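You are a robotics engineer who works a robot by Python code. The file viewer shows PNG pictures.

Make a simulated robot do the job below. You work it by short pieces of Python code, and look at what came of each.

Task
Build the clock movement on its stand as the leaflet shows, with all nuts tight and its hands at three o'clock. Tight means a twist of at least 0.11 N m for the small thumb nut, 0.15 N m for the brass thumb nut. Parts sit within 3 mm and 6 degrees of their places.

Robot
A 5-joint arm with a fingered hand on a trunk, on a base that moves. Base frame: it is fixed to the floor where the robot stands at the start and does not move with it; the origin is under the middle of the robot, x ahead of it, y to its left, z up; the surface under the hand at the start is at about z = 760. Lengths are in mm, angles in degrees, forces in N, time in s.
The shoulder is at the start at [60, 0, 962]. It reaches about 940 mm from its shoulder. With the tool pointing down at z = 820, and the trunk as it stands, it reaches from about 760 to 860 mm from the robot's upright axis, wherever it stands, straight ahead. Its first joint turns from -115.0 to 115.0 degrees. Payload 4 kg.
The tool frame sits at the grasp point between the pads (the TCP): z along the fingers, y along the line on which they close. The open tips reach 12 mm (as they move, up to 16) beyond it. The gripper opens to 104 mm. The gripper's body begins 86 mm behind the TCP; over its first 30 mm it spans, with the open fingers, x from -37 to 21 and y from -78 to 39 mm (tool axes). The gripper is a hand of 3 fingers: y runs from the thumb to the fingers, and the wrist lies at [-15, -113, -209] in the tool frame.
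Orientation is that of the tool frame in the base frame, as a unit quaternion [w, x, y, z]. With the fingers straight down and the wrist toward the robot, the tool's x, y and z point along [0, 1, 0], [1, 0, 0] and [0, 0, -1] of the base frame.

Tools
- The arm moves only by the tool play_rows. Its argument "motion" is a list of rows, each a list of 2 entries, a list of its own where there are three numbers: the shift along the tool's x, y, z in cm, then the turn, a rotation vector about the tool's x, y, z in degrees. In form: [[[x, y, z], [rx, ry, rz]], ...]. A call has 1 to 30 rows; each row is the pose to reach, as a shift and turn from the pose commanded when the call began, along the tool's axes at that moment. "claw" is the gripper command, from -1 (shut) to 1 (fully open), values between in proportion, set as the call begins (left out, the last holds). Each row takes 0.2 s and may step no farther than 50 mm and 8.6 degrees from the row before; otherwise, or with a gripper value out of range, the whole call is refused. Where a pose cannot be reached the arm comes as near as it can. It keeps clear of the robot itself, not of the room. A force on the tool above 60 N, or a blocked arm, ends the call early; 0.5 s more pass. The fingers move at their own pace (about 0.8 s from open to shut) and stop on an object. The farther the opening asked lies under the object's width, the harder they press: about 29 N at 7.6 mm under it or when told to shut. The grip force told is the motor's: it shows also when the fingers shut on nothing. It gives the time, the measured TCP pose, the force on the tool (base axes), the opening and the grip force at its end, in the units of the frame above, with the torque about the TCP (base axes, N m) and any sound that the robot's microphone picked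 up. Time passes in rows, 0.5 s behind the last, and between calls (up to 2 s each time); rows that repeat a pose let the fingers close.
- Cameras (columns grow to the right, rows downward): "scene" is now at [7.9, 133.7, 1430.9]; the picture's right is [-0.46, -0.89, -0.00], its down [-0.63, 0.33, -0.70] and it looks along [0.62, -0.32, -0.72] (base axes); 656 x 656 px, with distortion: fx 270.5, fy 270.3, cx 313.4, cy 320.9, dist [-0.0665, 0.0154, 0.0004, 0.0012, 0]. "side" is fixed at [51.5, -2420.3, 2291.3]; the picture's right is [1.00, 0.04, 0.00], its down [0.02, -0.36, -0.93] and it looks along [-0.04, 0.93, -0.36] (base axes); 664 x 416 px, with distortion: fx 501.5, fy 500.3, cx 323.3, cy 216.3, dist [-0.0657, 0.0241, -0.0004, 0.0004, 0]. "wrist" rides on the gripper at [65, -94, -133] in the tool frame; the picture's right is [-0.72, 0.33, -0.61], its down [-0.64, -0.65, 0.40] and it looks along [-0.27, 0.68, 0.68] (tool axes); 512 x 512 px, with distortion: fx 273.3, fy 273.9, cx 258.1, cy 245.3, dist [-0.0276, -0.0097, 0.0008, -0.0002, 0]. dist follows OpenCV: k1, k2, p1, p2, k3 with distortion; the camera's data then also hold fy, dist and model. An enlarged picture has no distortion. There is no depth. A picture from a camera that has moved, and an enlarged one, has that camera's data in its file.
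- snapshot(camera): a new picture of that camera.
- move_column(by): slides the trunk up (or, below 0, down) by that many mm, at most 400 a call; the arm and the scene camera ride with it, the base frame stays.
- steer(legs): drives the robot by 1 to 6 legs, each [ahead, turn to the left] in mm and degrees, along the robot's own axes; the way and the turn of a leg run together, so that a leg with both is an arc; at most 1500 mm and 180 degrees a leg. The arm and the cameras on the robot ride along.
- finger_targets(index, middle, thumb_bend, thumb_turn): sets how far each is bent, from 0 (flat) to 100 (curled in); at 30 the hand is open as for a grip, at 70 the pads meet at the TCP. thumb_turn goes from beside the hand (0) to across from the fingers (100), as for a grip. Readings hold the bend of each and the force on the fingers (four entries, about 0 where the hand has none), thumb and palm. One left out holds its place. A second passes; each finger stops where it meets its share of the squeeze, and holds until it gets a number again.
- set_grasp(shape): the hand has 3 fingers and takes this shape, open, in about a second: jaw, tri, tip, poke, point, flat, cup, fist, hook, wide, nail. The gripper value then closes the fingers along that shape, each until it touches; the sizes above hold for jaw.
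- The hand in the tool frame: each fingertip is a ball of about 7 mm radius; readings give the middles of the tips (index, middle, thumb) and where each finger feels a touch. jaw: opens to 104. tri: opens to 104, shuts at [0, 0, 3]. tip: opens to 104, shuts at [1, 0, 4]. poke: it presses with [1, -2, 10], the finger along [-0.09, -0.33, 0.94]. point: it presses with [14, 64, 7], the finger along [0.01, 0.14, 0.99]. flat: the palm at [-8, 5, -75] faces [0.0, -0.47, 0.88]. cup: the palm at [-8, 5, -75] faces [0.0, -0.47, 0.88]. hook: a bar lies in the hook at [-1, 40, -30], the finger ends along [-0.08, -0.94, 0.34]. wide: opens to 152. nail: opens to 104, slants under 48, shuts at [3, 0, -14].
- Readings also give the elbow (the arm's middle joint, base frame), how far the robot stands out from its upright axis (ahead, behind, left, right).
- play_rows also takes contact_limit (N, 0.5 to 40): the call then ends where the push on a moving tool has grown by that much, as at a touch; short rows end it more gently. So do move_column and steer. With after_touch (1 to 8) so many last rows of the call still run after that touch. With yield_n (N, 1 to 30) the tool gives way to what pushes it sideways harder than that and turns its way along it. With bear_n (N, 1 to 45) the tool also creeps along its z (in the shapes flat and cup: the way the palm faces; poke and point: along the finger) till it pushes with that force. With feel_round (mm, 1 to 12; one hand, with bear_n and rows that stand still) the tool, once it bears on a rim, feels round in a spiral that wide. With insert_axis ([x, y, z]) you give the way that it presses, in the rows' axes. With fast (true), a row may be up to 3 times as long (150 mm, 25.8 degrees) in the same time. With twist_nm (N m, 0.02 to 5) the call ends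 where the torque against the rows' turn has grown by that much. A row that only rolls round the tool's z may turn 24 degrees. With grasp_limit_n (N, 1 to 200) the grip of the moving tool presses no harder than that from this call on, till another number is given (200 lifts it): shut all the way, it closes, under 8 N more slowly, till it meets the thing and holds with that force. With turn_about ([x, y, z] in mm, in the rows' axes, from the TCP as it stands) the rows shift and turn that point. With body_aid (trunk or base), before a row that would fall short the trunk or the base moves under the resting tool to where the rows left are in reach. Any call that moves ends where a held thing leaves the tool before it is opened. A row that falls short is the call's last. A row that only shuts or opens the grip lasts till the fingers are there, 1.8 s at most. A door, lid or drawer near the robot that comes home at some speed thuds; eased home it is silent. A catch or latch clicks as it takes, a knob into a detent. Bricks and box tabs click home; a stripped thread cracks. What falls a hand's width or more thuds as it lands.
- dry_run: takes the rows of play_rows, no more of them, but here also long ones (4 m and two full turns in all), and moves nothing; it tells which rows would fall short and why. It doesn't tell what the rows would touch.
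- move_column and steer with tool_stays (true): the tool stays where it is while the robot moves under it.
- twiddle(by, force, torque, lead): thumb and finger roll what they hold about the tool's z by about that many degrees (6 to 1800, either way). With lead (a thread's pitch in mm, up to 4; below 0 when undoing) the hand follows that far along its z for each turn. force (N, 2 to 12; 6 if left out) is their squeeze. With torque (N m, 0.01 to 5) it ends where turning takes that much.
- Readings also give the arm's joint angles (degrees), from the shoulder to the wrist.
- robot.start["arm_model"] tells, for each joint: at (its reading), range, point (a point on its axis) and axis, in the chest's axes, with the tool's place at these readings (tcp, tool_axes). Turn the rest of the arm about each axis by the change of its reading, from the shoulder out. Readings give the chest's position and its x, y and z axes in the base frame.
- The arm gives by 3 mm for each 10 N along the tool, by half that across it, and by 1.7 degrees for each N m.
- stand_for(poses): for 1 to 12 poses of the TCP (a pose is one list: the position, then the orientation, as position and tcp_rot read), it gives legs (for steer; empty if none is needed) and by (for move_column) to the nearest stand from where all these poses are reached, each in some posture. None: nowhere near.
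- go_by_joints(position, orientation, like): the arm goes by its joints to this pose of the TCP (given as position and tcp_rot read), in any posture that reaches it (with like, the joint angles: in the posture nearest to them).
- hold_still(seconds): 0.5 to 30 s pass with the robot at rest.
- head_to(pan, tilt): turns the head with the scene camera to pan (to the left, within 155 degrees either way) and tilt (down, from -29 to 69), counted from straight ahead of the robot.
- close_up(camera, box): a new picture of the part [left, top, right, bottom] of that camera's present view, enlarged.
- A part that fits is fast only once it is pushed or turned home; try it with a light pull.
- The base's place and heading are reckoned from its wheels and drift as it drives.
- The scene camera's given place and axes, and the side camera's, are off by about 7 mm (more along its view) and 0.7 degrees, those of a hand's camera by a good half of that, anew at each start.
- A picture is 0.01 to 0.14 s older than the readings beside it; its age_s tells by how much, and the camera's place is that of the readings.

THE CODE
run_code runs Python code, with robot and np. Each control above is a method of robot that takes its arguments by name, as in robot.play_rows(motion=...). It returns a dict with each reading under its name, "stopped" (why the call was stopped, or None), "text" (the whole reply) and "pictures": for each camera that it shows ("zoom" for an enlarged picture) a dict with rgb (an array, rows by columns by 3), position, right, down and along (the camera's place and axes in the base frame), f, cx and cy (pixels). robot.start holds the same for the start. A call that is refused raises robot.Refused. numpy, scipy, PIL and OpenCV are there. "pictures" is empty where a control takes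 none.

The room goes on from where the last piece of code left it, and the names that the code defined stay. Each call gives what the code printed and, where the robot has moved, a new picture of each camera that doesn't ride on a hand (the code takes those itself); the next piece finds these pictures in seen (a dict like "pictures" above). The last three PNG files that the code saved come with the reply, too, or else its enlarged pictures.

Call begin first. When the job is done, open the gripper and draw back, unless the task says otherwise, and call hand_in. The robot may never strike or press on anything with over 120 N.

Request:
begin()

```text
The code runs in /workdir/runs/start0.
clock: 0.0
position: [287.0, -580.2, 1021.3]
tcp_rot: [0.001, 0.983, 0.183, -0.001]
ft_force: [-0.3, 0.6, 0.4]
moment: [0.01, -0.01, 0.0]
grip_width: 103.7
grip_force: 0.0
shape: jaw
bend: [30.0, 30.0, 30.0, 97.0]
finger forces: [0.0, 0.0, 0.0, 0.0, 0.0, 0.0]
fingertips: [[4.8, 57.3, 2.2], [-11.1, 59.3, 3.3], [-0.1, -59.0, 2.5]]
joint angles: [69.5, 21.2, 0.0, 81.2, 0.0, 40.6, -0.7]
elbow: [116.4, -149.6, 1265.9]
trunk travel left (down, up): [-475.0, 515.0]
robot x, y, heading: [2.6, 2.5, -0.1]
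stands out: [326.0, 287.0, 326.0, 657.0]
chest position: [-5.9, 0.3, 965.3]
chest axes: [[1.0, -0.0002, 0.0059], [0.0002, 1.0, -0.0005], [-0.0059, 0.0005, 1.0]]
head pan, tilt: [-27.6, 46.1]
at 0 s; pictures: scene, side
```

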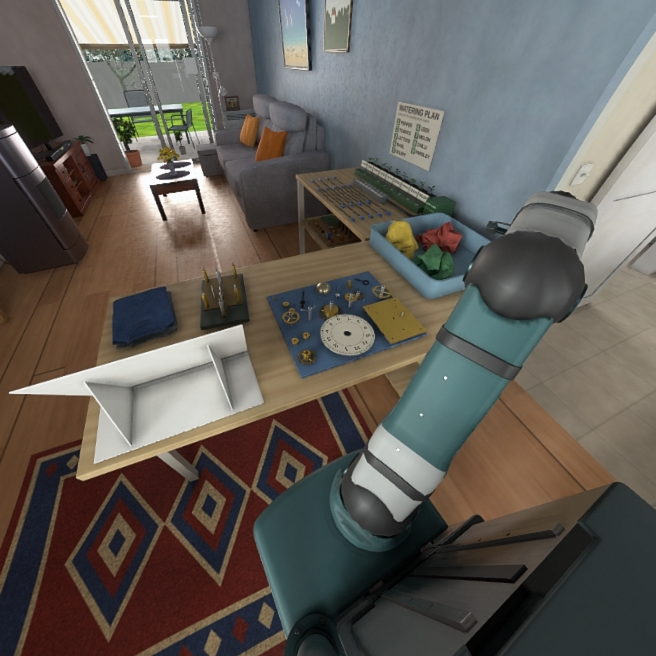

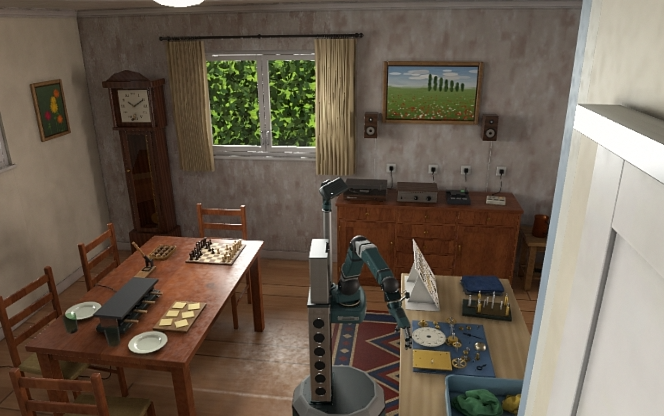

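```python
from PIL import Image
import json
print({k:v for k,v in robot.start.items() if k not in ('pictures','text')})
def save(p,name):
    Image.fromarray(p['rgb']).save(name)
r=robot.close_up(camera='scene',box=[260,250,440,390]); print(r['pictures'].keys()); save(r['pictures']['zoom'],'a.png'); print({k:v for k,v in r['pictures']['zoom'].items() if k!='rgb'}, r['pictures']['zoom']['rgb'].shape)
r=robot.close_up(camera='scene',box=[180,245,270,335]); save(r['pictures']['zoom'],'b.png')
r=robot.close_up(camera='side',box=[390,225,530,385]); save(r['pictures']['zoom'],'c.png')
```

```text
{'stopped': None, 'clock': 0.0, 'position': [287.0, -580.2, 1021.3], 'tcp_rot': [0.001, 0.983, 0.183, -0.001], 'ft_force': [-0.3, 0.6, 0.4], 'moment': [0.01, -0.01, 0.0], 'grip_width': 103.7, 'grip_force': 0.0, 'shape': 'jaw', 'bend': [30.0, 30.0, 30.0, 97.0], 'finger forces': [0.0, 0.0, 0.0, 0.0, 0.0, 0.0], 'fingertips': [[4.8, 57.3, 2.2], [-11.1, 59.3, 3.3], [-0.1, -59.0, 2.5]], 'joint angles': [69.5, 21.2, 0.0, 81.2, 0.0, 40.6, -0.7], 'elbow': [116.4, -149.6, 1265.9], 'trunk travel left (down, up)': [-475.0, 515.0], 'robot x, y, heading': [2.6, 2.5, -0.1], 'stands out': [326.0, 287.0, 326.0, 657.0], 'chest position': [-5.9, 0.3, 965.3], 'chest axes': [[1.0, -0.0002, 0.0059], [0.0002, 1.0, -0.0005], [-0.0059, 0.0005, 1.0]], 'head pan, tilt': [-27.6, 46.1], 'arm_model': {'at': [69.45, 21.22, 0.0, 81.24, 0.0, 40.63, -0.72], 'range': [[-112.0, 112.0], [-18.0, 155.0], [0.0, 0.0], [2.0, 147.0], [0.0, 0.0], [-115.0, 115.0], [-172.0, 172.0]], 'point': [[65.0, -0.4, -104.2], [65.6, -0.5, -4.2], [79.1, -35.0, 90.6], [122.7, -148.3, 298.2], [164.5, -259.6, 309.9], [246.9, -480.1, 257.3], [261.3, -519.4, 201.2]], 'axis': [[-0.0059, 0.0005, -1.0], [0.9364, 0.3509, -0.0053], [0.0, 0.0, 0.0], [0.9364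, 0.3509, -0.0053], [0.0, 0.0, 0.0], [0.9364, 0.3509, -0.0053], [0.2061, -0.5619, -0.8011]], 'slides': [False, False, False, False, False, False, False], 'tcp': [299.0, -580.6, 47.4], 'tool_axes': [[0.9328, 0.3603, -0.0128], [0.3603, -0.9328, -0.0042], [-0.0135, -0.0007, -0.9999]]}}
dict_keys(['zoom'])
{'position': array([   7.9,  133.7, 1430.9]), 'right': array([-0.4639, -0.8859, -0.0023]), 'down': array([-0.6337,  0.3337, -0.6979]), 'along': array([ 0.619 , -0.3223, -0.7162]), 'f': 971.8, 'cx': 193.5, 'cy': 331.4, 'age_s': 0.112} (656, 656, 3)
at 0 s; pictures: a.png, b.png, c.png
```

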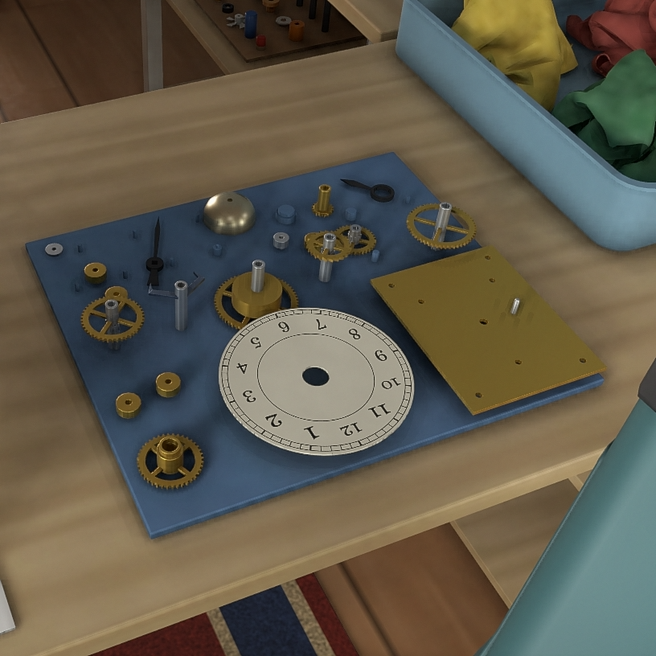

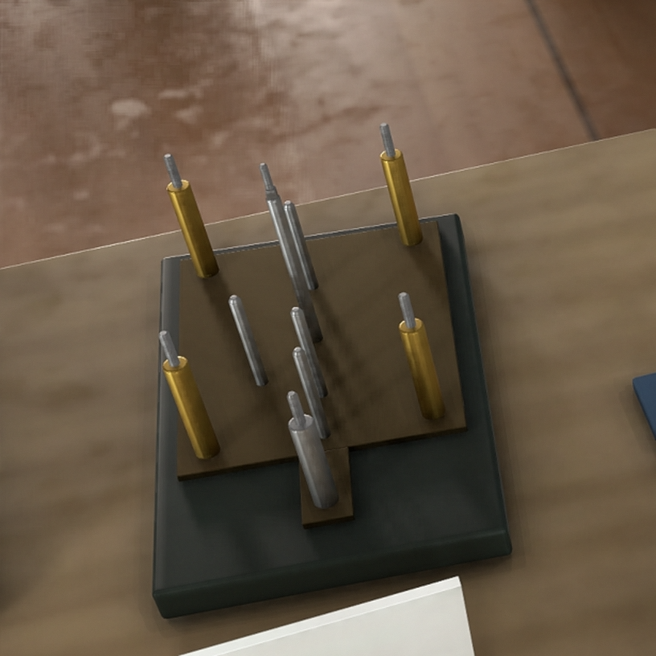

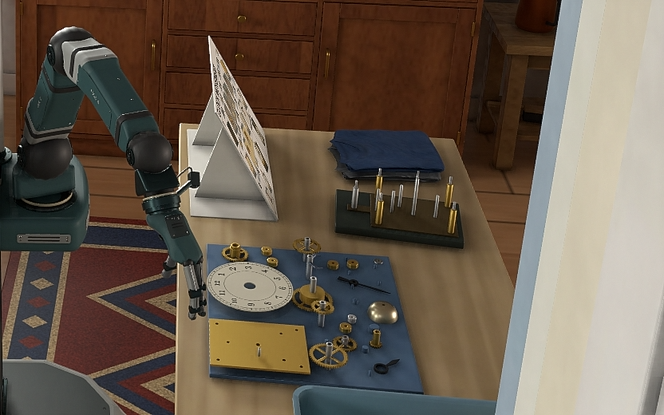

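```python
import cv2
from scipy.spatial.transform import Rotation as Rot
from scipy.optimize import least_squares
np.set_printoptions(precision=2,suppress=True,linewidth=150)
for k,p in robot.start['pictures'].items(): print(k,{a:b for a,b in p.items() if a!='rgb'})
def camR(p):
    R=np.array([p['right'],p['down'],p['along']],float).T
    U,_,V=np.linalg.svd(R); return U@V
def camK(p):
    return np.array([[p['f'],0,p['cx']],[0,p.get('fy',p['f']),p['cy']],[0,0,1.]]), np.array(p.get('dist',[0,0,0,0,0]),float)
def ray(p,uv):
    K,D=camK(p)
    n=cv2.undistortPointsIter(np.array([[uv]],float),K,D,None,None,(3,50,1e-9))[0,0]
    d=camR(p)@np.array([n[0],n[1],1.]); return np.array(p['position'],float), d/np.linalg.norm(d)
def onz(p,uv,z):
    o,d=ray(p,uv); return o+d*(z-o[2])/d[2]
def proj(p,X):
    K,D=camK(p); X=np.atleast_2d(np.array(X,float))
    Xc=(X-np.array(p['position']))@camR(p)
    return cv2.projectPoints(Xc,np.zeros(3),np.zeros(3),K,D)[0][:,0].squeeze()
def tri(obs):
    A=np.zeros((3,3));b=np.zeros(3);rs=[]
    for p,uv in obs:
        o,d=ray(p,uv);M=np.eye(3)-np.outer(d,d);A+=M;b+=M@o;rs.append((o,M))
    X=np.linalg.solve(A,b); return X,[round(float(np.linalg.norm(M@(X-o))),2) for o,M in rs]
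S0=robot.start['pictures']['scene']; D0=robot.start['pictures']['side']
for n,uv in dict(tabNL=(77,473),tabN=(400,358),tabFL=(110,300),tabF=(370,240),leafNL=(95,461),leafNR=(263,403),matNL=(302,377),matNR=(428,335),matFL=(267,296),matFR=(369,271),standNL=(201,331),standNR=(249,322),standFL=(203,281),standFR=(244,275)).items():
    print(n,onz(S0,uv,760))
print(tri([(S0,(9,392)),(D0,(413,239))]), tri([(S0,(243,325)),(D0,(415,249))]))
```

```text
scene {'position': array([   7.9,  133.7, 1430.9]), 'right': array([-0.46, -0.89, -0.  ]), 'down': array([-0.63,  0.33, -0.7 ]), 'along': array([ 0.62, -0.32, -0.72]), 'f': 270.5, 'cx': 313.4, 'cy': 320.9, 'fy': 270.3, 'dist': array([-0.07,  0.02,  0.  ,  0.  ,  0.  ]), 'model': 'radial', 'age_s': 0.112}
wrist {'position': array([ 312.3, -469. , 1152.7]), 'right': array([-0.55, -0.56,  0.61]), 'down': array([-0.83,  0.38, -0.41]), 'along': array([-0.  , -0.74, -0.68]), 'f': 273.3, 'cx': 258.1, 'cy': 245.3, 'fy': 273.9, 'dist': array([-0.03, -0.01,  0.  , -0.  ,  0.  ]), 'model': 'radial', 'age_s': 0.109}
side {'position': array([   51.5, -2420.3,  2291.3]), 'right': array([1.  , 0.04, 0.  ]), 'down': array([ 0.02, -0.36, -0.93]), 'along': array([-0.04,  0.93, -0.36]), 'f': 501.5, 'cx': 323.3, 'cy': 216.3, 'fy': 500.3, 'dist': array([-0.07,  0.02, -0.  ,  0.  ,  0.  ]), 'model': 'radial', 'age_s': 0.104}
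tabNL [406.36 550.18 760.  ]
tabN [ 322.94 -329.6   760.  ]
tabFL [1060.59  483.66  760.  ]
tabF [ 952.65 -674.91  760.  ]
leafNL [417.11 511.55 760.  ]
leafNR [377.56  95.11 760.  ]
matNL [402.6  -34.04 760.  ]
matNR [ 352.34 -474.9   760.  ]
matFL [788.1  -73.02 760.  ]
matFR [ 740.05 -514.18  760.  ]
standNL [722.94 190.88 760.  ]
standNR [687.13  31.86 760.  ]
standFL [1003.    127.58  760.  ]
standFR [961.35 -35.52 760.  ]
(array([499.31, 547.  , 989.71]), [4.05, 4.05]) (array([ 416.05,   99.78, 1091.77]), [48.17, 48.17])
at 0 s; pictures: none, as the robot has not moved
```

```python
AM=robot.start['arm_model']
JI=[0,1,3,5,6]
at=np.array(AM['at'])[JI]; JP=np.array(AM['point'])[JI]; JA=np.array(AM['axis'])[JI]; JA/=np.linalg.norm(JA,axis=1)[:,None]
JR=np.array(AM['range'])[JI]
def orth(R):
    U,_,V=np.linalg.svd(R); return U@V
T0R=orth(np.array(AM['tool_axes']).T); T0p=np.array(AM['tcp'])
def fk_chest(q,pts=False):
    R=np.eye(3);t=np.zeros(3);P=[]
    for i in range(5):
        P.append(R@JP[i]+t)
        Ri=Rot.from_rotvec(JA[i]*np.radians(q[i]-at[i])).as_matrix()
        ti=JP[i]-Ri@JP[i]
        t=R@ti+t;R=R@Ri
    if pts: return R@T0p+t,R@T0R,P
    return R@T0p+t,R@T0R
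def chest(r): return np.array(r['chest position']),orth(np.array(r['chest axes']).T)
def qof(r): return np.array(r['joint angles'])[JI]
def Rof(r):
    w,x,y,z=r['tcp_rot']; return Rot.from_quat([x,y,z,w]).as_matrix()
def quat(R):
    x,y,z,w=Rot.from_matrix(R).as_quat(); return [float(w),float(x),float(y),float(z)]
def fk(q,r,pts=False):
    c,C=chest(r); o=fk_chest(q,True)
    if pts: return C@o[0]+c,C@o[1],[C@p+c for p in o[2]]
    return C@o[0]+c,C@o[1]
st=robot.start
print(fk(qof(st),st),st['position'],Rof(st))
print('roll axis in tool',T0R.T@JA[4],'wrist',T0R.T@(JP[3]-T0p))
ims=[]
for pan,tilt in [(50,35),(0,30),(-70,35),(110,40)]:
    r=robot.head_to(pan=pan,tilt=tilt); p=robot.snapshot(camera='scene')['pictures']['scene']; ims.append(p)
Image.fromarray(np.vstack([np.hstack([ims[0]['rgb'],ims[1]['rgb']]),np.hstack([ims[3]['rgb'],ims[2]['rgb']])])).save('a.png')
print(r['text'])
```

```text
(array([ 292.3 , -580.79, 1015.36]), array([[ 0.93,  0.36, -0.01],
       [ 0.36, -0.93, -0.  ],
       [-0.01, -0.  , -1.  ]])) [287.0, -580.2, 1021.3] [[ 0.93  0.36 -0.  ]
 [ 0.36 -0.93 -0.  ]
 [-0.    0.   -1.  ]]
roll axis in tool [0.  0.6 0.8] wrist [ -15.08 -113.4  -209.25]
clock: 8.4
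position: [286.9, -580.1, 1021.1]
tcp_rot: [0.001, 0.983, 0.183, -0.001]
ft_force: [0.7, -0.3, -0.3]
moment: [-0.01, -0.02, -0.01]
grip_width: 103.7
grip_force: 0.1
shape: jaw
bend: [30.0, 30.0, 30.0, 97.0]
finger forces: [0.1, 0.1, 0.0, 0.0, 0.1, 0.0]
fingertips: [[4.8, 57.3, 2.2], [-11.1, 59.3, 3.3], [-0.1, -59.0, 2.5]]
joint angles: [69.4, 21.2, 0.0, 81.3, 0.0, 40.5, -0.7]
elbow: [114.1, -148.0, 1263.6]
trunk travel left (down, up): [-475.0, 515.0]
robot x, y, heading: [2.4, 2.5, -0.1]
stands out: [326.0, 288.0, 326.0, 657.0]
chest position: [-6.1, 0.2, 965.3]
chest axes: [[1.0, -0.0004, 0.006], [0.0004, 1.0, -0.0004], [-0.006, 0.0004, 1.0]]
head pan, tilt: [109.9, 40.0]
at 8 s; pictures: scene, side, a.png
```

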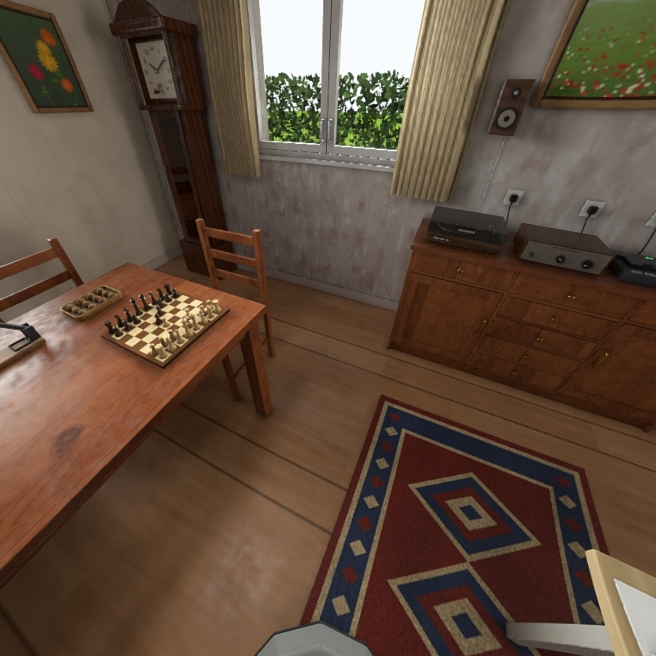

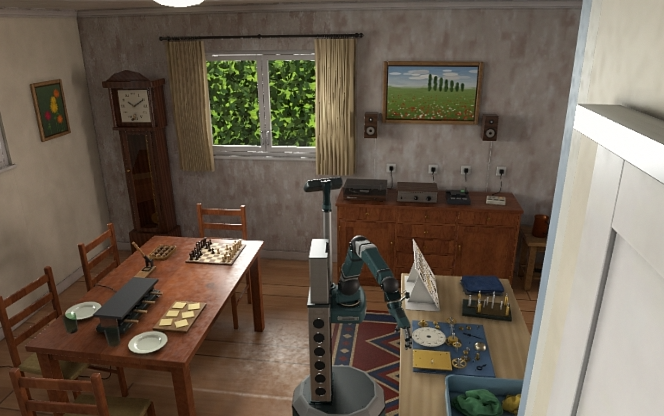

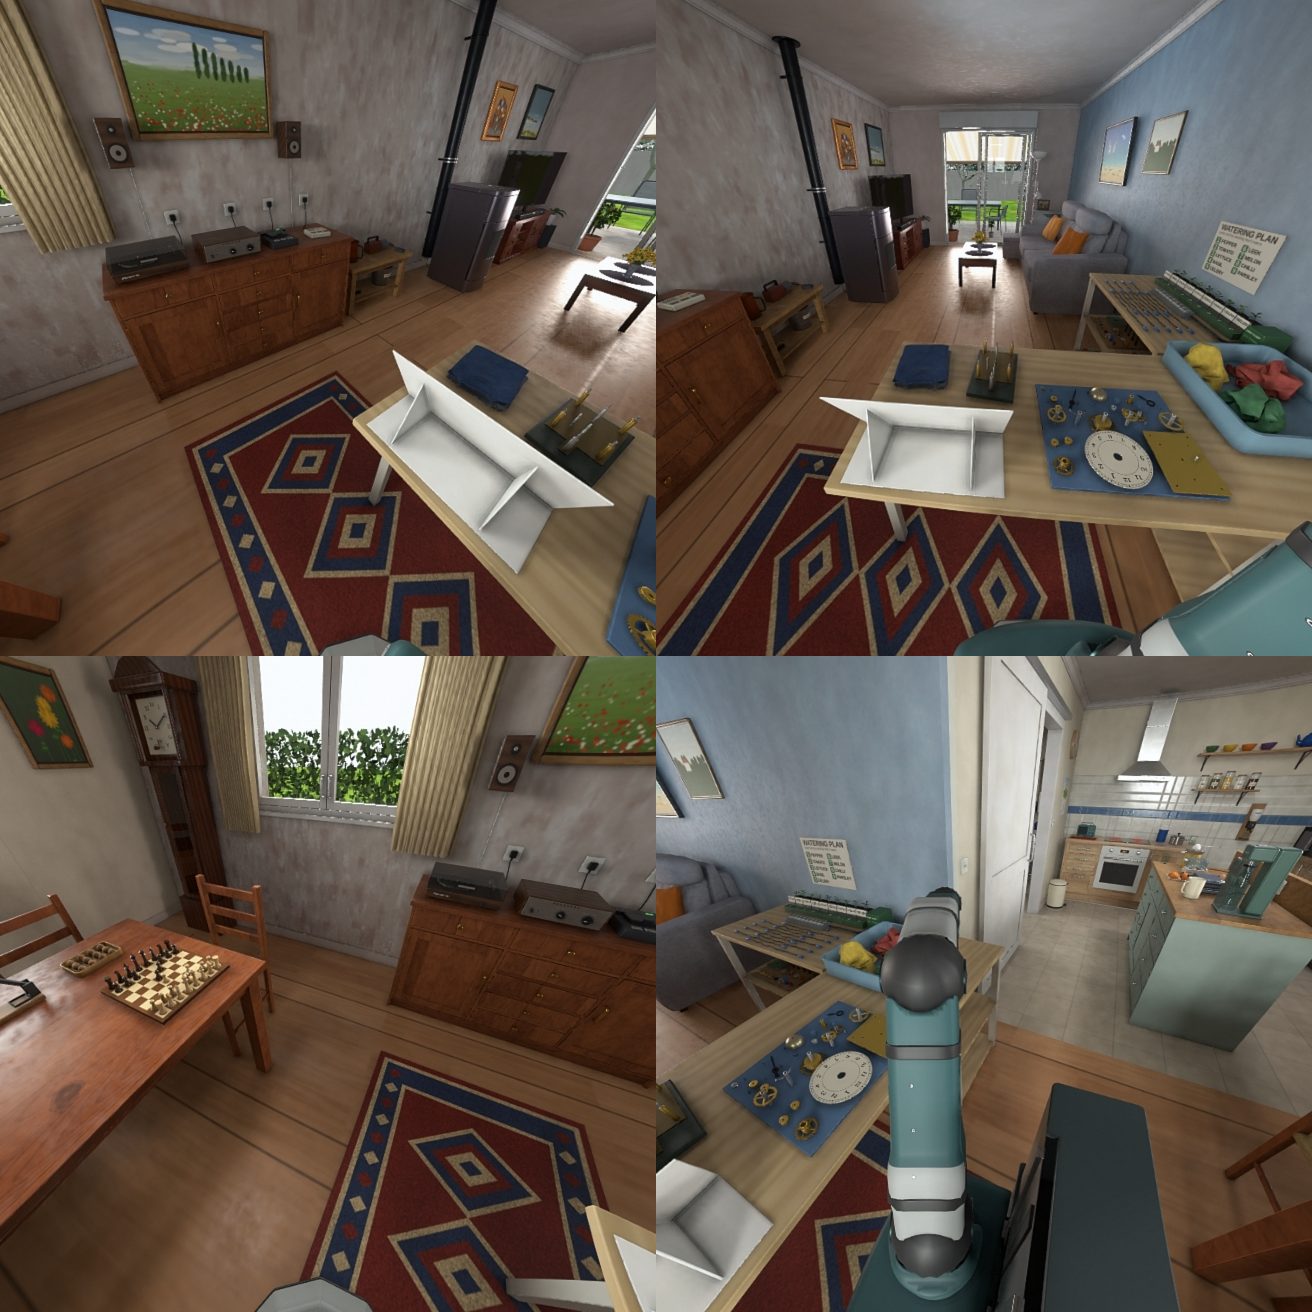

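```python
print('sideboard',onz(ims[0],(162,400),0),onz(ims[0],(343,325),0),'bench',onz(ims[0],(400,297),0),'stove',onz(ims[0],(467,293),0))
print('tableleg',onz(ims[0],(375,503),0),onz(ims[1],(902-656,540),0))
print('table corners',onz(ims[0],(353,418),760),onz(ims[1],(825-656,487),760),onz(ims[1],(897-656,343),760),onz(ims[2],(1003-656,945-656),760))
print('table2',onz(ims[1],(1089-656,274),760),onz(ims[1],(1160-656,352),760),onz(ims[2],(711-656,931-656),760),onz(ims[2],(759-656,1007-656),0))
print('dining',onz(ims[3],(266,306),750),onz(ims[3],(270,413),0),onz(ims[3],(0,570),750))
LAST={'r':r}
def upd(r):
    if 'position' in r and 'chest position' in r: LAST['r']=r
    return r
def cur():
    r=LAST['r']; return np.array(r['position'],float),Rof(r)
def j1():
    c,C=chest(LAST['r']); return C@JP[1]+c
def Rdown(P):
    d=np.array(P[:2])-j1()[:2]; rr=np.hypot(*d); ph=np.arctan2(d[1],d[0])-np.arcsin(15.08/rr)
    return np.array([[-np.sin(ph),np.cos(ph),0],[np.cos(ph),np.sin(ph),0],[0,0,-1.]]).T
def rows_to(poses,base=None):
    p0,R0=base if base is not None else cur()
    return [[list(map(float,R0.T@(p-p0)/10)),list(map(float,np.degrees(Rot.from_matrix(R0.T@R).as_rotvec())))] for p,R in poses]
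for rr in [250,300,350,400,500,600,700,800,850]:
    P=np.array([rr,0,820.]); o=robot.dry_run(motion=rows_to([(P,Rdown(P))])); print(rr,o['text'][:300])
```

```text
sideboard [ -38.58 1777.14    0.  ] [1512.11 1615.09    0.  ] bench [2365.7  1587.46    0.  ] stove [3049.28 1150.85    0.  ]
tableleg [574.77 464.29   0.  ] [564.05 481.82   0.  ]
table corners [399.44 542.15 760.  ] [396.11 542.51 760.  ] [1050.98  504.18  760.  ] [  237.27 -1182.05   760.  ]
table2 [1985.46 -745.51  760.  ] [ 975.89 -675.54  760.  ] [2050.4  -770.48  760.  ] [2199.74 -855.16    0.  ]
dining [-595.88 1051.59  750.  ] [-626.29  982.83    0.  ] [-692.55  109.83  750.  ]
250 would fall short: row 1 (row 1: the arm can't take that pose from this posture; short by 579.0 mm and 62.0 degrees; the last pose is in reach with the trunk moved by 350.0 mm; with body_aid the robot looks for a place from which the rows are in reach)
fingertips at the last pose, as now bent (base f
300 would fall short: row 1 (row 1: the arm can't take that pose from this posture; short by 566.0 mm and 61.0 degrees; the last pose is in reach with the trunk moved by 350.0 mm; with body_aid the robot looks for a place from which the rows are in reach)
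fingertips at the last pose, as now bent (base f
350 would fall short: row 1 (row 1: the arm can't take that pose from this posture; short by 569.0 mm and 62.0 degrees; the last pose is in reach with the trunk moved by 300.0 mm; with body_aid the robot looks for a place from which the rows are in reach)
fingertips at the last pose, as now bent (base f
400 would fall short: row 1 (row 1: the arm can't take that pose from this posture; short by 563.0 mm and 61.0 degrees; the last pose is in reach with the trunk moved by 250.0 mm; with body_aid the robot looks for a place from which the rows are in reach)
fingertips at the last pose, as now bent (base f
500 would fall short: row 1 (row 1: the arm can't take that pose from this posture; short by 573.0 mm and 61.0 degrees; another posture of the arm reaches the last pose; with body_aid the robot looks for a place from which the rows are in reach)
fingertips at the last pose, as now bent (base frame): [[5
600 would fall short: row 1 (row 1: the arm can't take that pose from this posture; short by 541.0 mm and 54.0 degrees; another posture of the arm reaches the last pose; with body_aid the robot looks for a place from which the rows are in reach)
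fingertips at the last pose, as now bent (base frame): [[6
700 every row is in reach
fingertips at the last pose, as now bent (base frame): [[763.0, 5.0, 813.0], [764.0, -12.0, 812.0], [646.0, 2.0, 815.0]]
800 would fall short: row 1 (row 1: the arm can't take that pose from this posture; short by 368.0 mm and 30.0 degrees; another posture of the arm reaches the last pose; with body_aid the robot looks for a place from which the rows are in reach)
fingertips at the last pose, as now bent (base frame): [[8
850 would fall short: row 1 (row 1: the arm can't take that pose from this posture; short by 517.0 mm and 42.0 degrees; another posture of the arm reaches the last pose; with body_aid the robot looks for a place from which the rows are in reach)
fingertips at the last pose, as now bent (base frame): [[9
at 8 s; pictures: scene, side
```

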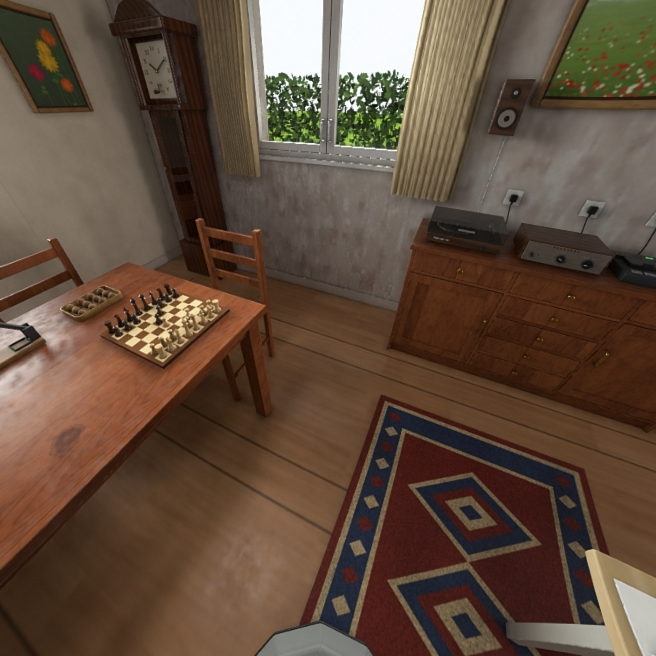

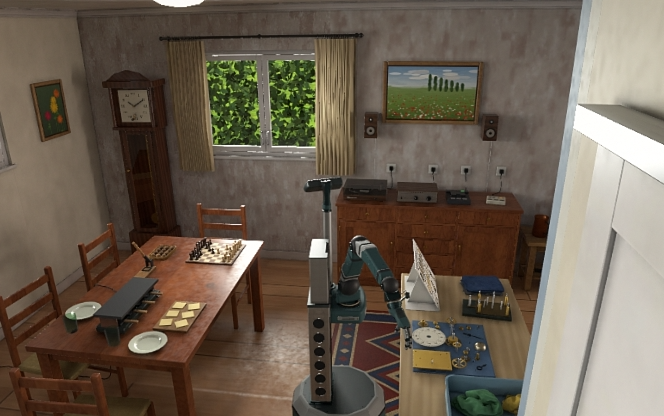

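```python
def brief(r):
    print('t',r['clock'],'pos',r['position'],'F',r['ft_force'],'M',r['moment'],'w',r['grip_width'],'gf',r['grip_force'],'q',qof(r),'stop',r['stopped'])
def play(poses,**kw):
    r=upd(robot.play_rows(motion=rows_to(poses),**kw)); return r
def line(P,step=25,**kw):
    P=np.array(P,float); p0,R0=cur()
    n=max(1,int(np.ceil(np.linalg.norm(P-p0)/step)))
    while True:
        ps=[p0+(P-p0)*(i+1)/n for i in range(n)]; Rs=[Rdown(p) for p in ps]
        mx=max(np.degrees(Rot.from_matrix(a.T@b).magnitude()) for a,b in zip([R0]+Rs[:-1],Rs))
        if mx<7.5 or n>200: break
        n+=1
    poses=list(zip(ps,Rs))
    for i in range(0,n,30):
        r=play(poses[i:i+30],**kw)
        if r['stopped']: break
    return r
r=upd(robot.move_column(by=250)); brief(r)
z=r['position'][2]
r=line([420,-250,z],step=40); brief(r)
r=line([480,0,z],step=40); brief(r); print(r['text'])
robot.head_to(pan=0,tilt=45)
```

```text
t 12.0 pos [285.8, -580.0, 1269.9] F [0.2, -0.4, 0.0] M [-0.01, -0.01, 0.0] w 103.7 gf 0.1 q [69.4 21.4 81.1 40.6 -0.6] stop None
t 14.4 pos [423.3, -246.4, 1266.7] F [-0.1, -0.8, -0.2] M [0.01, 0.01, -0.03] w 103.7 gf 0.1 q [ 36.4  -5.5 115.4  34.3   0.3] stop None
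t 16.3 pos [481.9, 6.4, 1274.4] F [1.1, 0.3, -0.3] M [-0.01, -0.01, -0.01] w 103.7 gf 0.0 q [  3.1  -9.9 118.4  35.4   0.7] stop None
clock: 16.3
position: [481.9, 6.4, 1274.4]
tcp_rot: [0.0, 0.729, 0.684, -0.002]
ft_force: [1.1, 0.3, -0.3]
moment: [-0.01, -0.01, -0.01]
grip_width: 103.7
grip_force: 0.0
shape: jaw
bend: [30.0, 30.0, 30.0, 97.0]
finger forces: [0.1, 0.0, 0.1, 0.1, 0.1, 0.0]
fingertips: [[4.8, 57.3, 2.2], [-11.1, 59.3, 3.3], [-0.1, -59.0, 2.5]]
joint angles: [3.1, -9.9, 0.0, 118.4, 0.0, 35.4, 0.7]
elbow: [40.3, 0.8, 1552.6]
joints allow a turn about the tool's z of: [0.0, 0.0]
trunk travel left (down, up): [-725.0, 265.0]
robot x, y, heading: [2.5, 2.5, -0.1]
stands out: [557.0, 289.0, 328.0, 326.0]
chest position: [-15.3, 12.3, 1215.3]
chest axes: [[0.9999, -0.0002, 0.0127], [0.0003, 0.9999, -0.011], [-0.0127, 0.011, 0.9999]]
head pan, tilt: [109.9, 40.0]
at 19 s; pictures: scene, side
```

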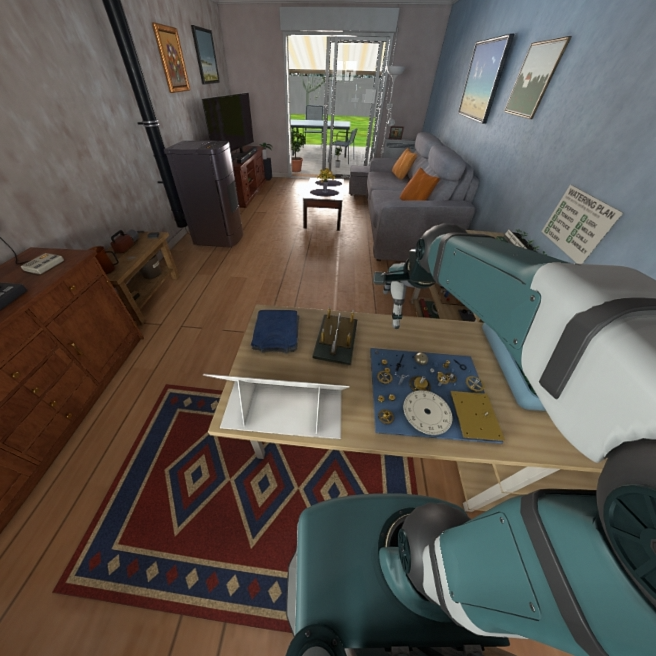

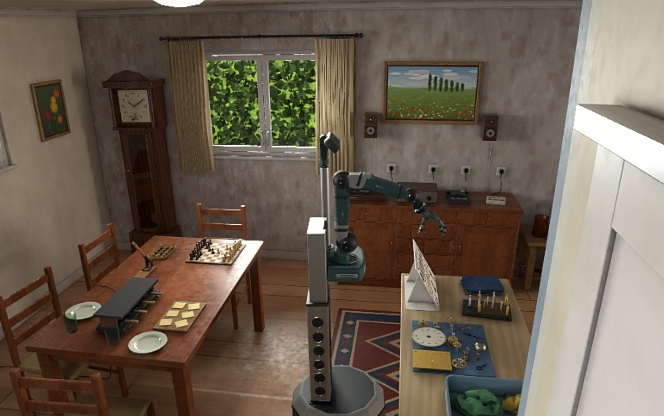

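```python
r=upd(robot.steer(legs=[[0,90],[1160,0],[0,-96]])); print(r['stopped'],r['robot x, y, heading'])
```

```text
None [-44.3, 1159.8, -3.0]
at 33 s; pictures: scene, side
```

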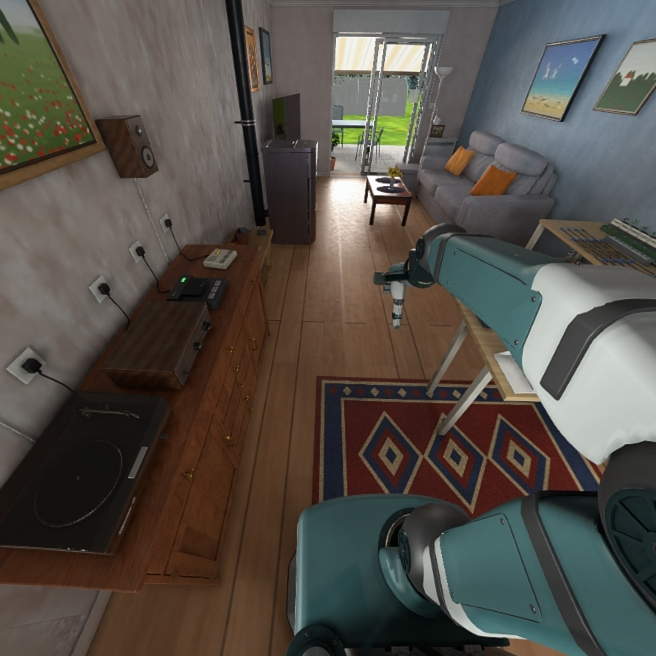

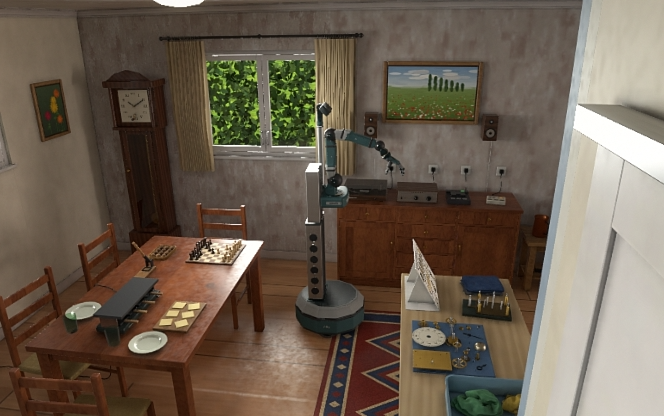

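```python
p=seen['scene']
print('sideboard foot',onz(p,(219,583),0),onz(p,(269,335),0),'legs',onz(p,(441,433),0),onz(p,(430,395),0),'corner',onz(p,(504,396),760))
r=upd(robot.steer(legs=[[0,-4],[1000,0],[600,0]])); print(r['stopped'],r['robot x, y, heading'])
r=upd(robot.head_to(pan=-70,tilt=50))
```

```text
sideboard foot [ -10.   1768.08    0.  ] [1541.24 1629.03    0.  ] legs [631.67 488.17   0.  ] [904.24 463.84   0.  ] corner [455.84 565.17 760.  ]
None [1505.6, 961.6, -6.5]
at 43 s; pictures: scene, side
```

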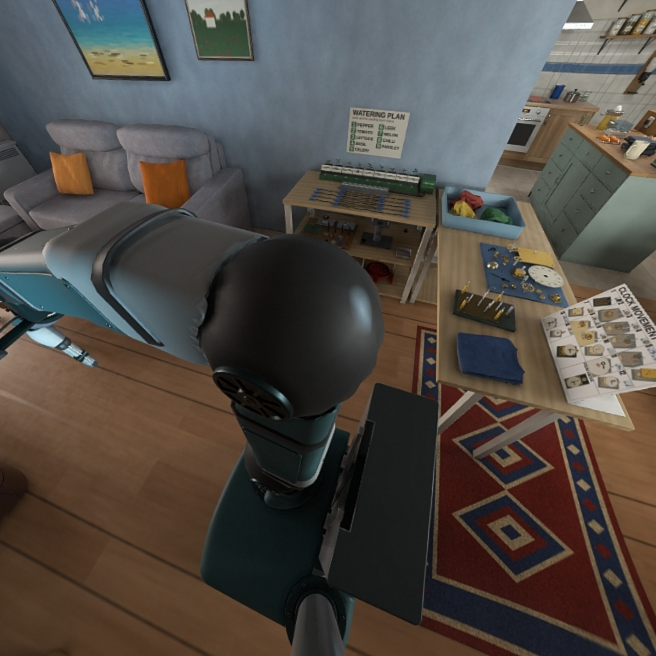

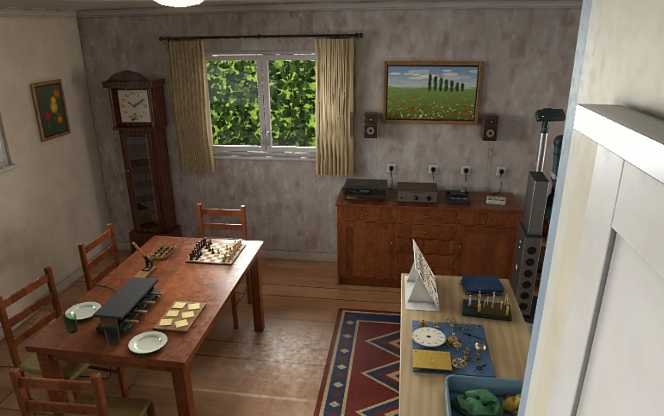

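```python
p=seen['scene']
print('corners',onz(p,(439,384),760),onz(p,(438,232),760),'t2',onz(p,(283,202),760),onz(p,(435,228),760))
r=upd(robot.steer(legs=[[0,-89],[680,0],[0,-90]])); print(r['stopped'],r['robot x, y, heading'])
r=upd(robot.head_to(pan=0,tilt=40))
```

```text
corners [1136.17  510.01  760.  ] [1072.07 -566.66  760.  ] t2 [2128.22 -710.58  760.  ] [1087.64 -610.58  760.  ]
None [1439.7, 268.4, 178.3]
at 56 s; pictures: scene, side
```

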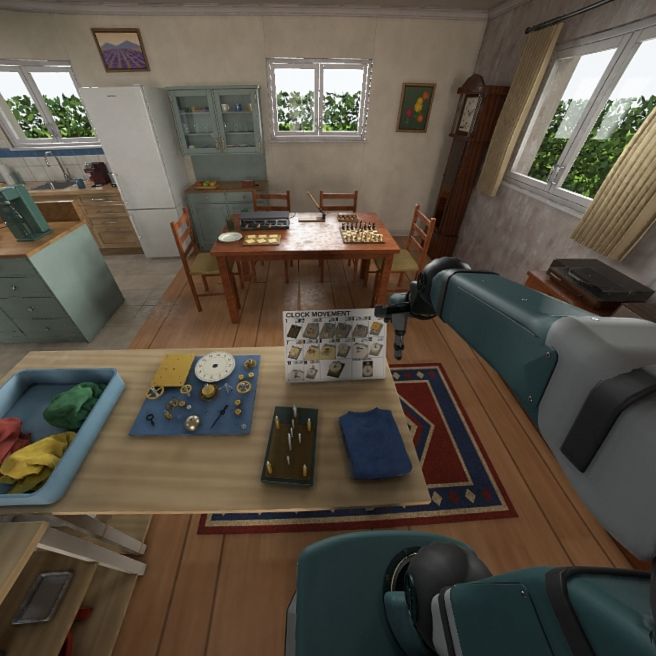

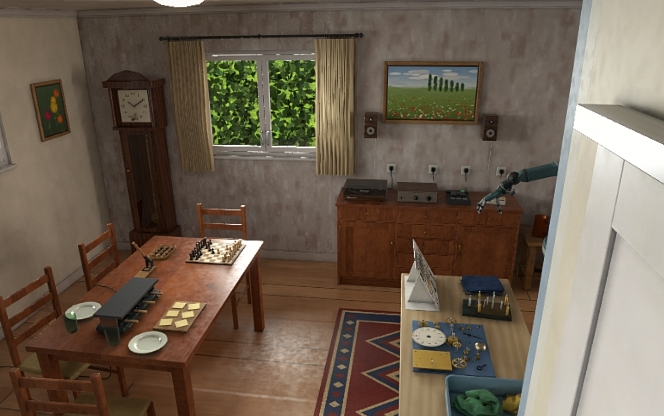

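```python
r=upd(robot.move_column(by=-200)); brief(r)
r=robot.snapshot(camera='wrist'); save(r['pictures']['wrist'],'a.png')
r=robot.snapshot(camera='scene'); 
r=robot.close_up(camera='scene',box=[265,235,405,375]); save(r['pictures']['zoom'],'b.png')
```

```text
t 59.2 pos [955.4, 285.4, 1071.1] F [-0.9, 0.3, 0.5] M [-0.07, -0.01, -0.02] w 103.7 gf 0.1 q [  2.9 -13.2 120.5  35.9   0.6] stop None
at 59 s; pictures: scene, side, a.png, b.png
```

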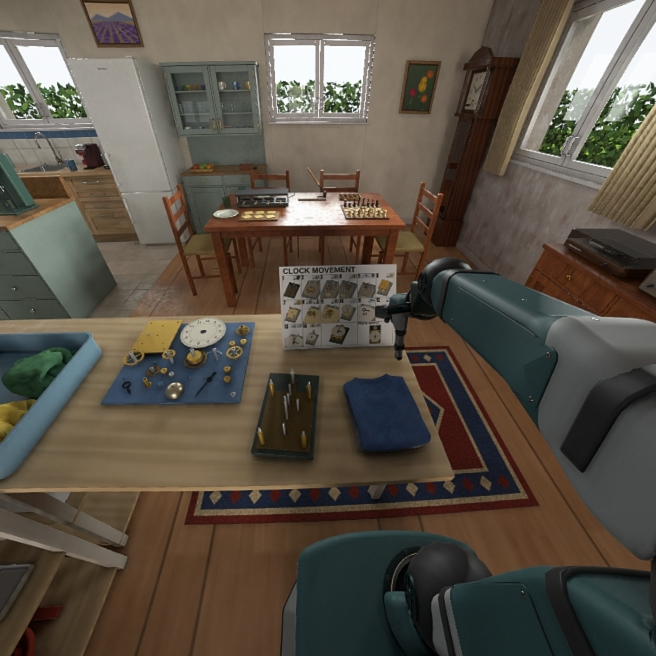

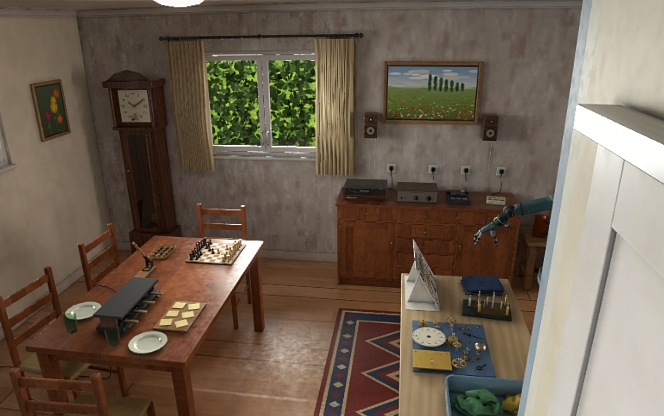

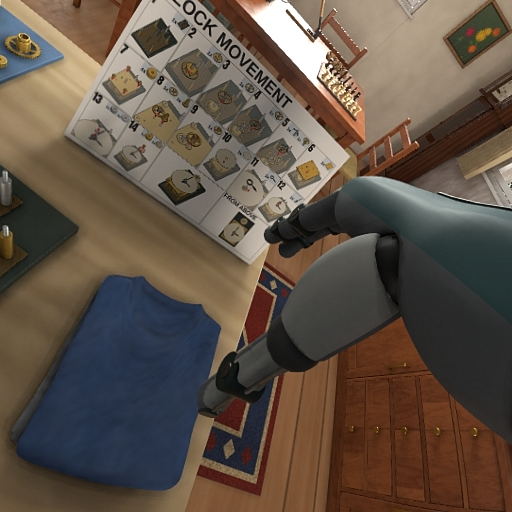

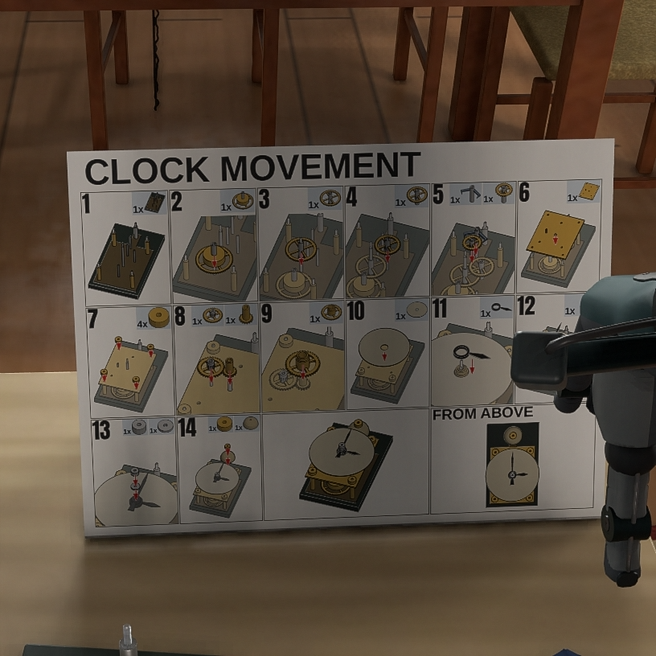

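```python
r=line([880,190,1060],step=30); brief(r)
W=robot.snapshot(camera='wrist')['pictures']['wrist']; save(W,'a.png')
```

```text
t 60.7 pos [882.2, 189.2, 1062.4] F [0.1, 0.4, 0.3] M [-0.01, 0.01, 0.04] w 103.7 gf 0.0 q [ -8.8   0.5 108.5  34.2   0. ] stop None
at 61 s; pictures: scene, side, a.png
```

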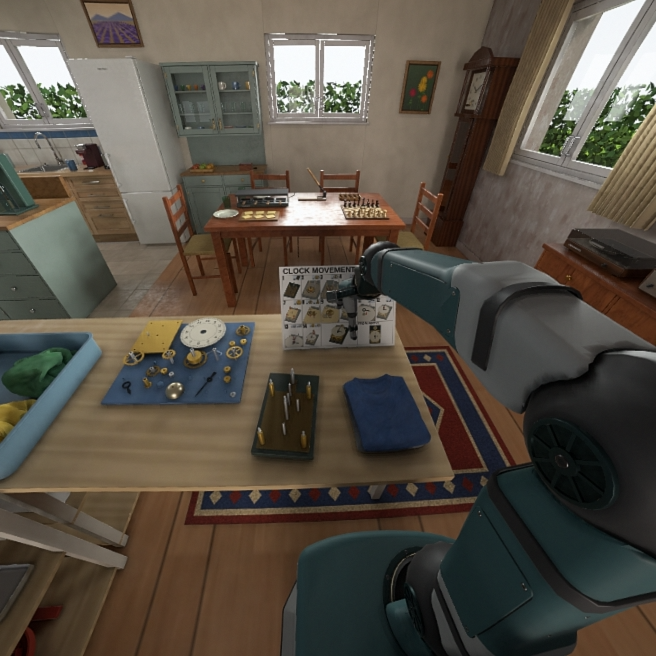

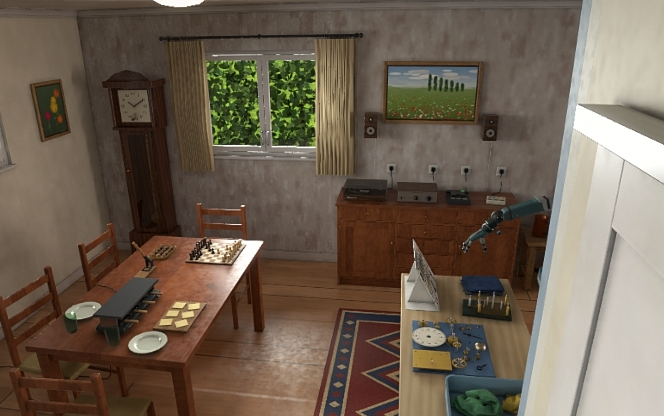

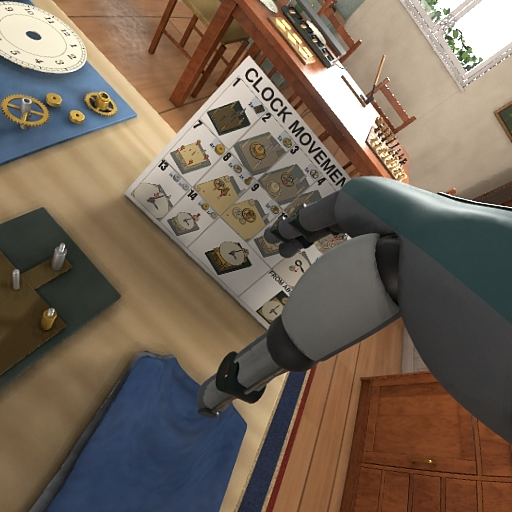

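```python
W1=W
r=line([850,370,1030],step=30); brief(r)
W=robot.snapshot(camera='wrist')['pictures']['wrist']; save(W,'a.png')
```

```text
t 62.7 pos [845.5, 369.9, 1029.2] F [-0.1, 0.4, -0.3] M [0.0, -0.02, 0.0] w 103.7 gf 0.1 q [ 11.    8.5 104.6  30.    0.2] stop None
at 63 s; pictures: scene, side, a.png
```

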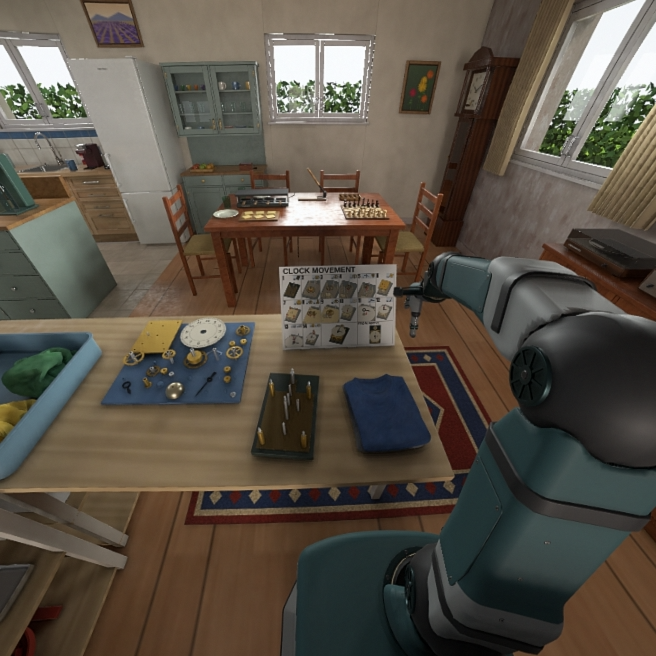

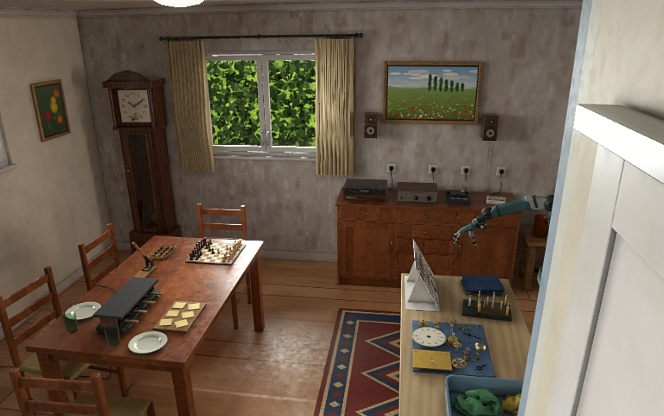

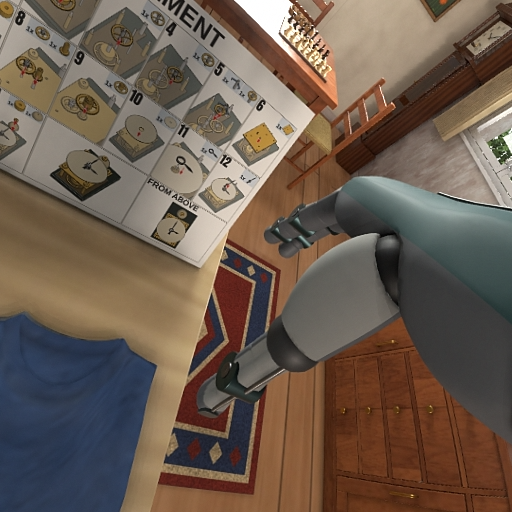

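```python
Sc=seen['scene']
BR=onz(W,(199,267),762); BL=onz(W1,(124,193),762)
TR,e1=tri([(W,(315,114)),(Sc,(397,264))]); TL,e2=tri([(W1,(249,56)),(Sc,(279,266))])
print(BL,BR,TL,TR,e1,e2)
def remap_to(p,Xs):
    h,w,_=Xs.shape
    K,D=camK(p); Xc=(Xs.reshape(-1,3)-np.array(p['position']))@camR(p)
    x=Xc[:,0]/Xc[:,2];y=Xc[:,1]/Xc[:,2];r2=x*x+y*y
    k=1+D[0]*r2+D[1]*r2*r2
    xd=x*k+2*D[2]*x*y+D[3]*(r2+2*x*x); yd=y*k+D[2]*(r2+2*y*y)+2*D[3]*x*y
    u=(K[0,0]*xd+K[0,2]).reshape(h,w).astype(np.float32); v=(K[1,1]*yd+K[1,2]).reshape(h,w).astype(np.float32)
    return cv2.remap(p['rgb'],u,v,cv2.INTER_CUBIC)
def zoom_on(cam,base,pts,margin=3,minsz=0):
    uv=np.atleast_2d(proj(base,pts)); H,Wd=base['rgb'].shape[:2]
    lo=uv.min(0)-margin;hi=uv.max(0)+margin;c=(lo+hi)/2;s=min(max((hi-lo).max(),minsz),H)/2
    c=np.clip(c,s,[Wd-s,H-s])
    box=[int(round(v)) for v in [c[0]-s,c[1]-s,c[0]+s,c[1]+s]]
    return robot.close_up(camera=cam,box=box)['pictures']['zoom']
def leaf(base,u0,u1,v0,v1,sc=6):
    f=lambda u,v:(TL*(1-u)+TR*u)*(1-v)+(BL*(1-u)+BR*u)*v
    z=zoom_on('wrist',base,[f(u0,v0),f(u1,v0),f(u0,v1),f(u1,v1)])
    U,V=np.meshgrid(np.linspace(u0,u1,int(420*(u1-u0)*sc)),np.linspace(v0,v1,int(297*(v1-v0)*sc)))
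    return remap_to(z,f(U[...,None],V[...,None]))
P={}
for j,(v0,v1) in enumerate([(0.10,0.42),(0.40,0.72),(0.69,1.0)]):
    P[j]=np.hstack([leaf(W,u0,u0+0.18,v0,v1,7) for u0 in (0.48,0.645,0.81)])
for j in range(3): Image.fromarray(P[j]).save('abc'[j]+'.png')
```

```text
[691.41  -1.54 762.  ] [681.05 419.7  762.  ] [ 540.04   -4.38 1023.64] [ 547.49  413.22 1029.79] [1.11, 1.11] [0.73, 0.73]
at 63 s; pictures: a.png, b.png, c.png
```

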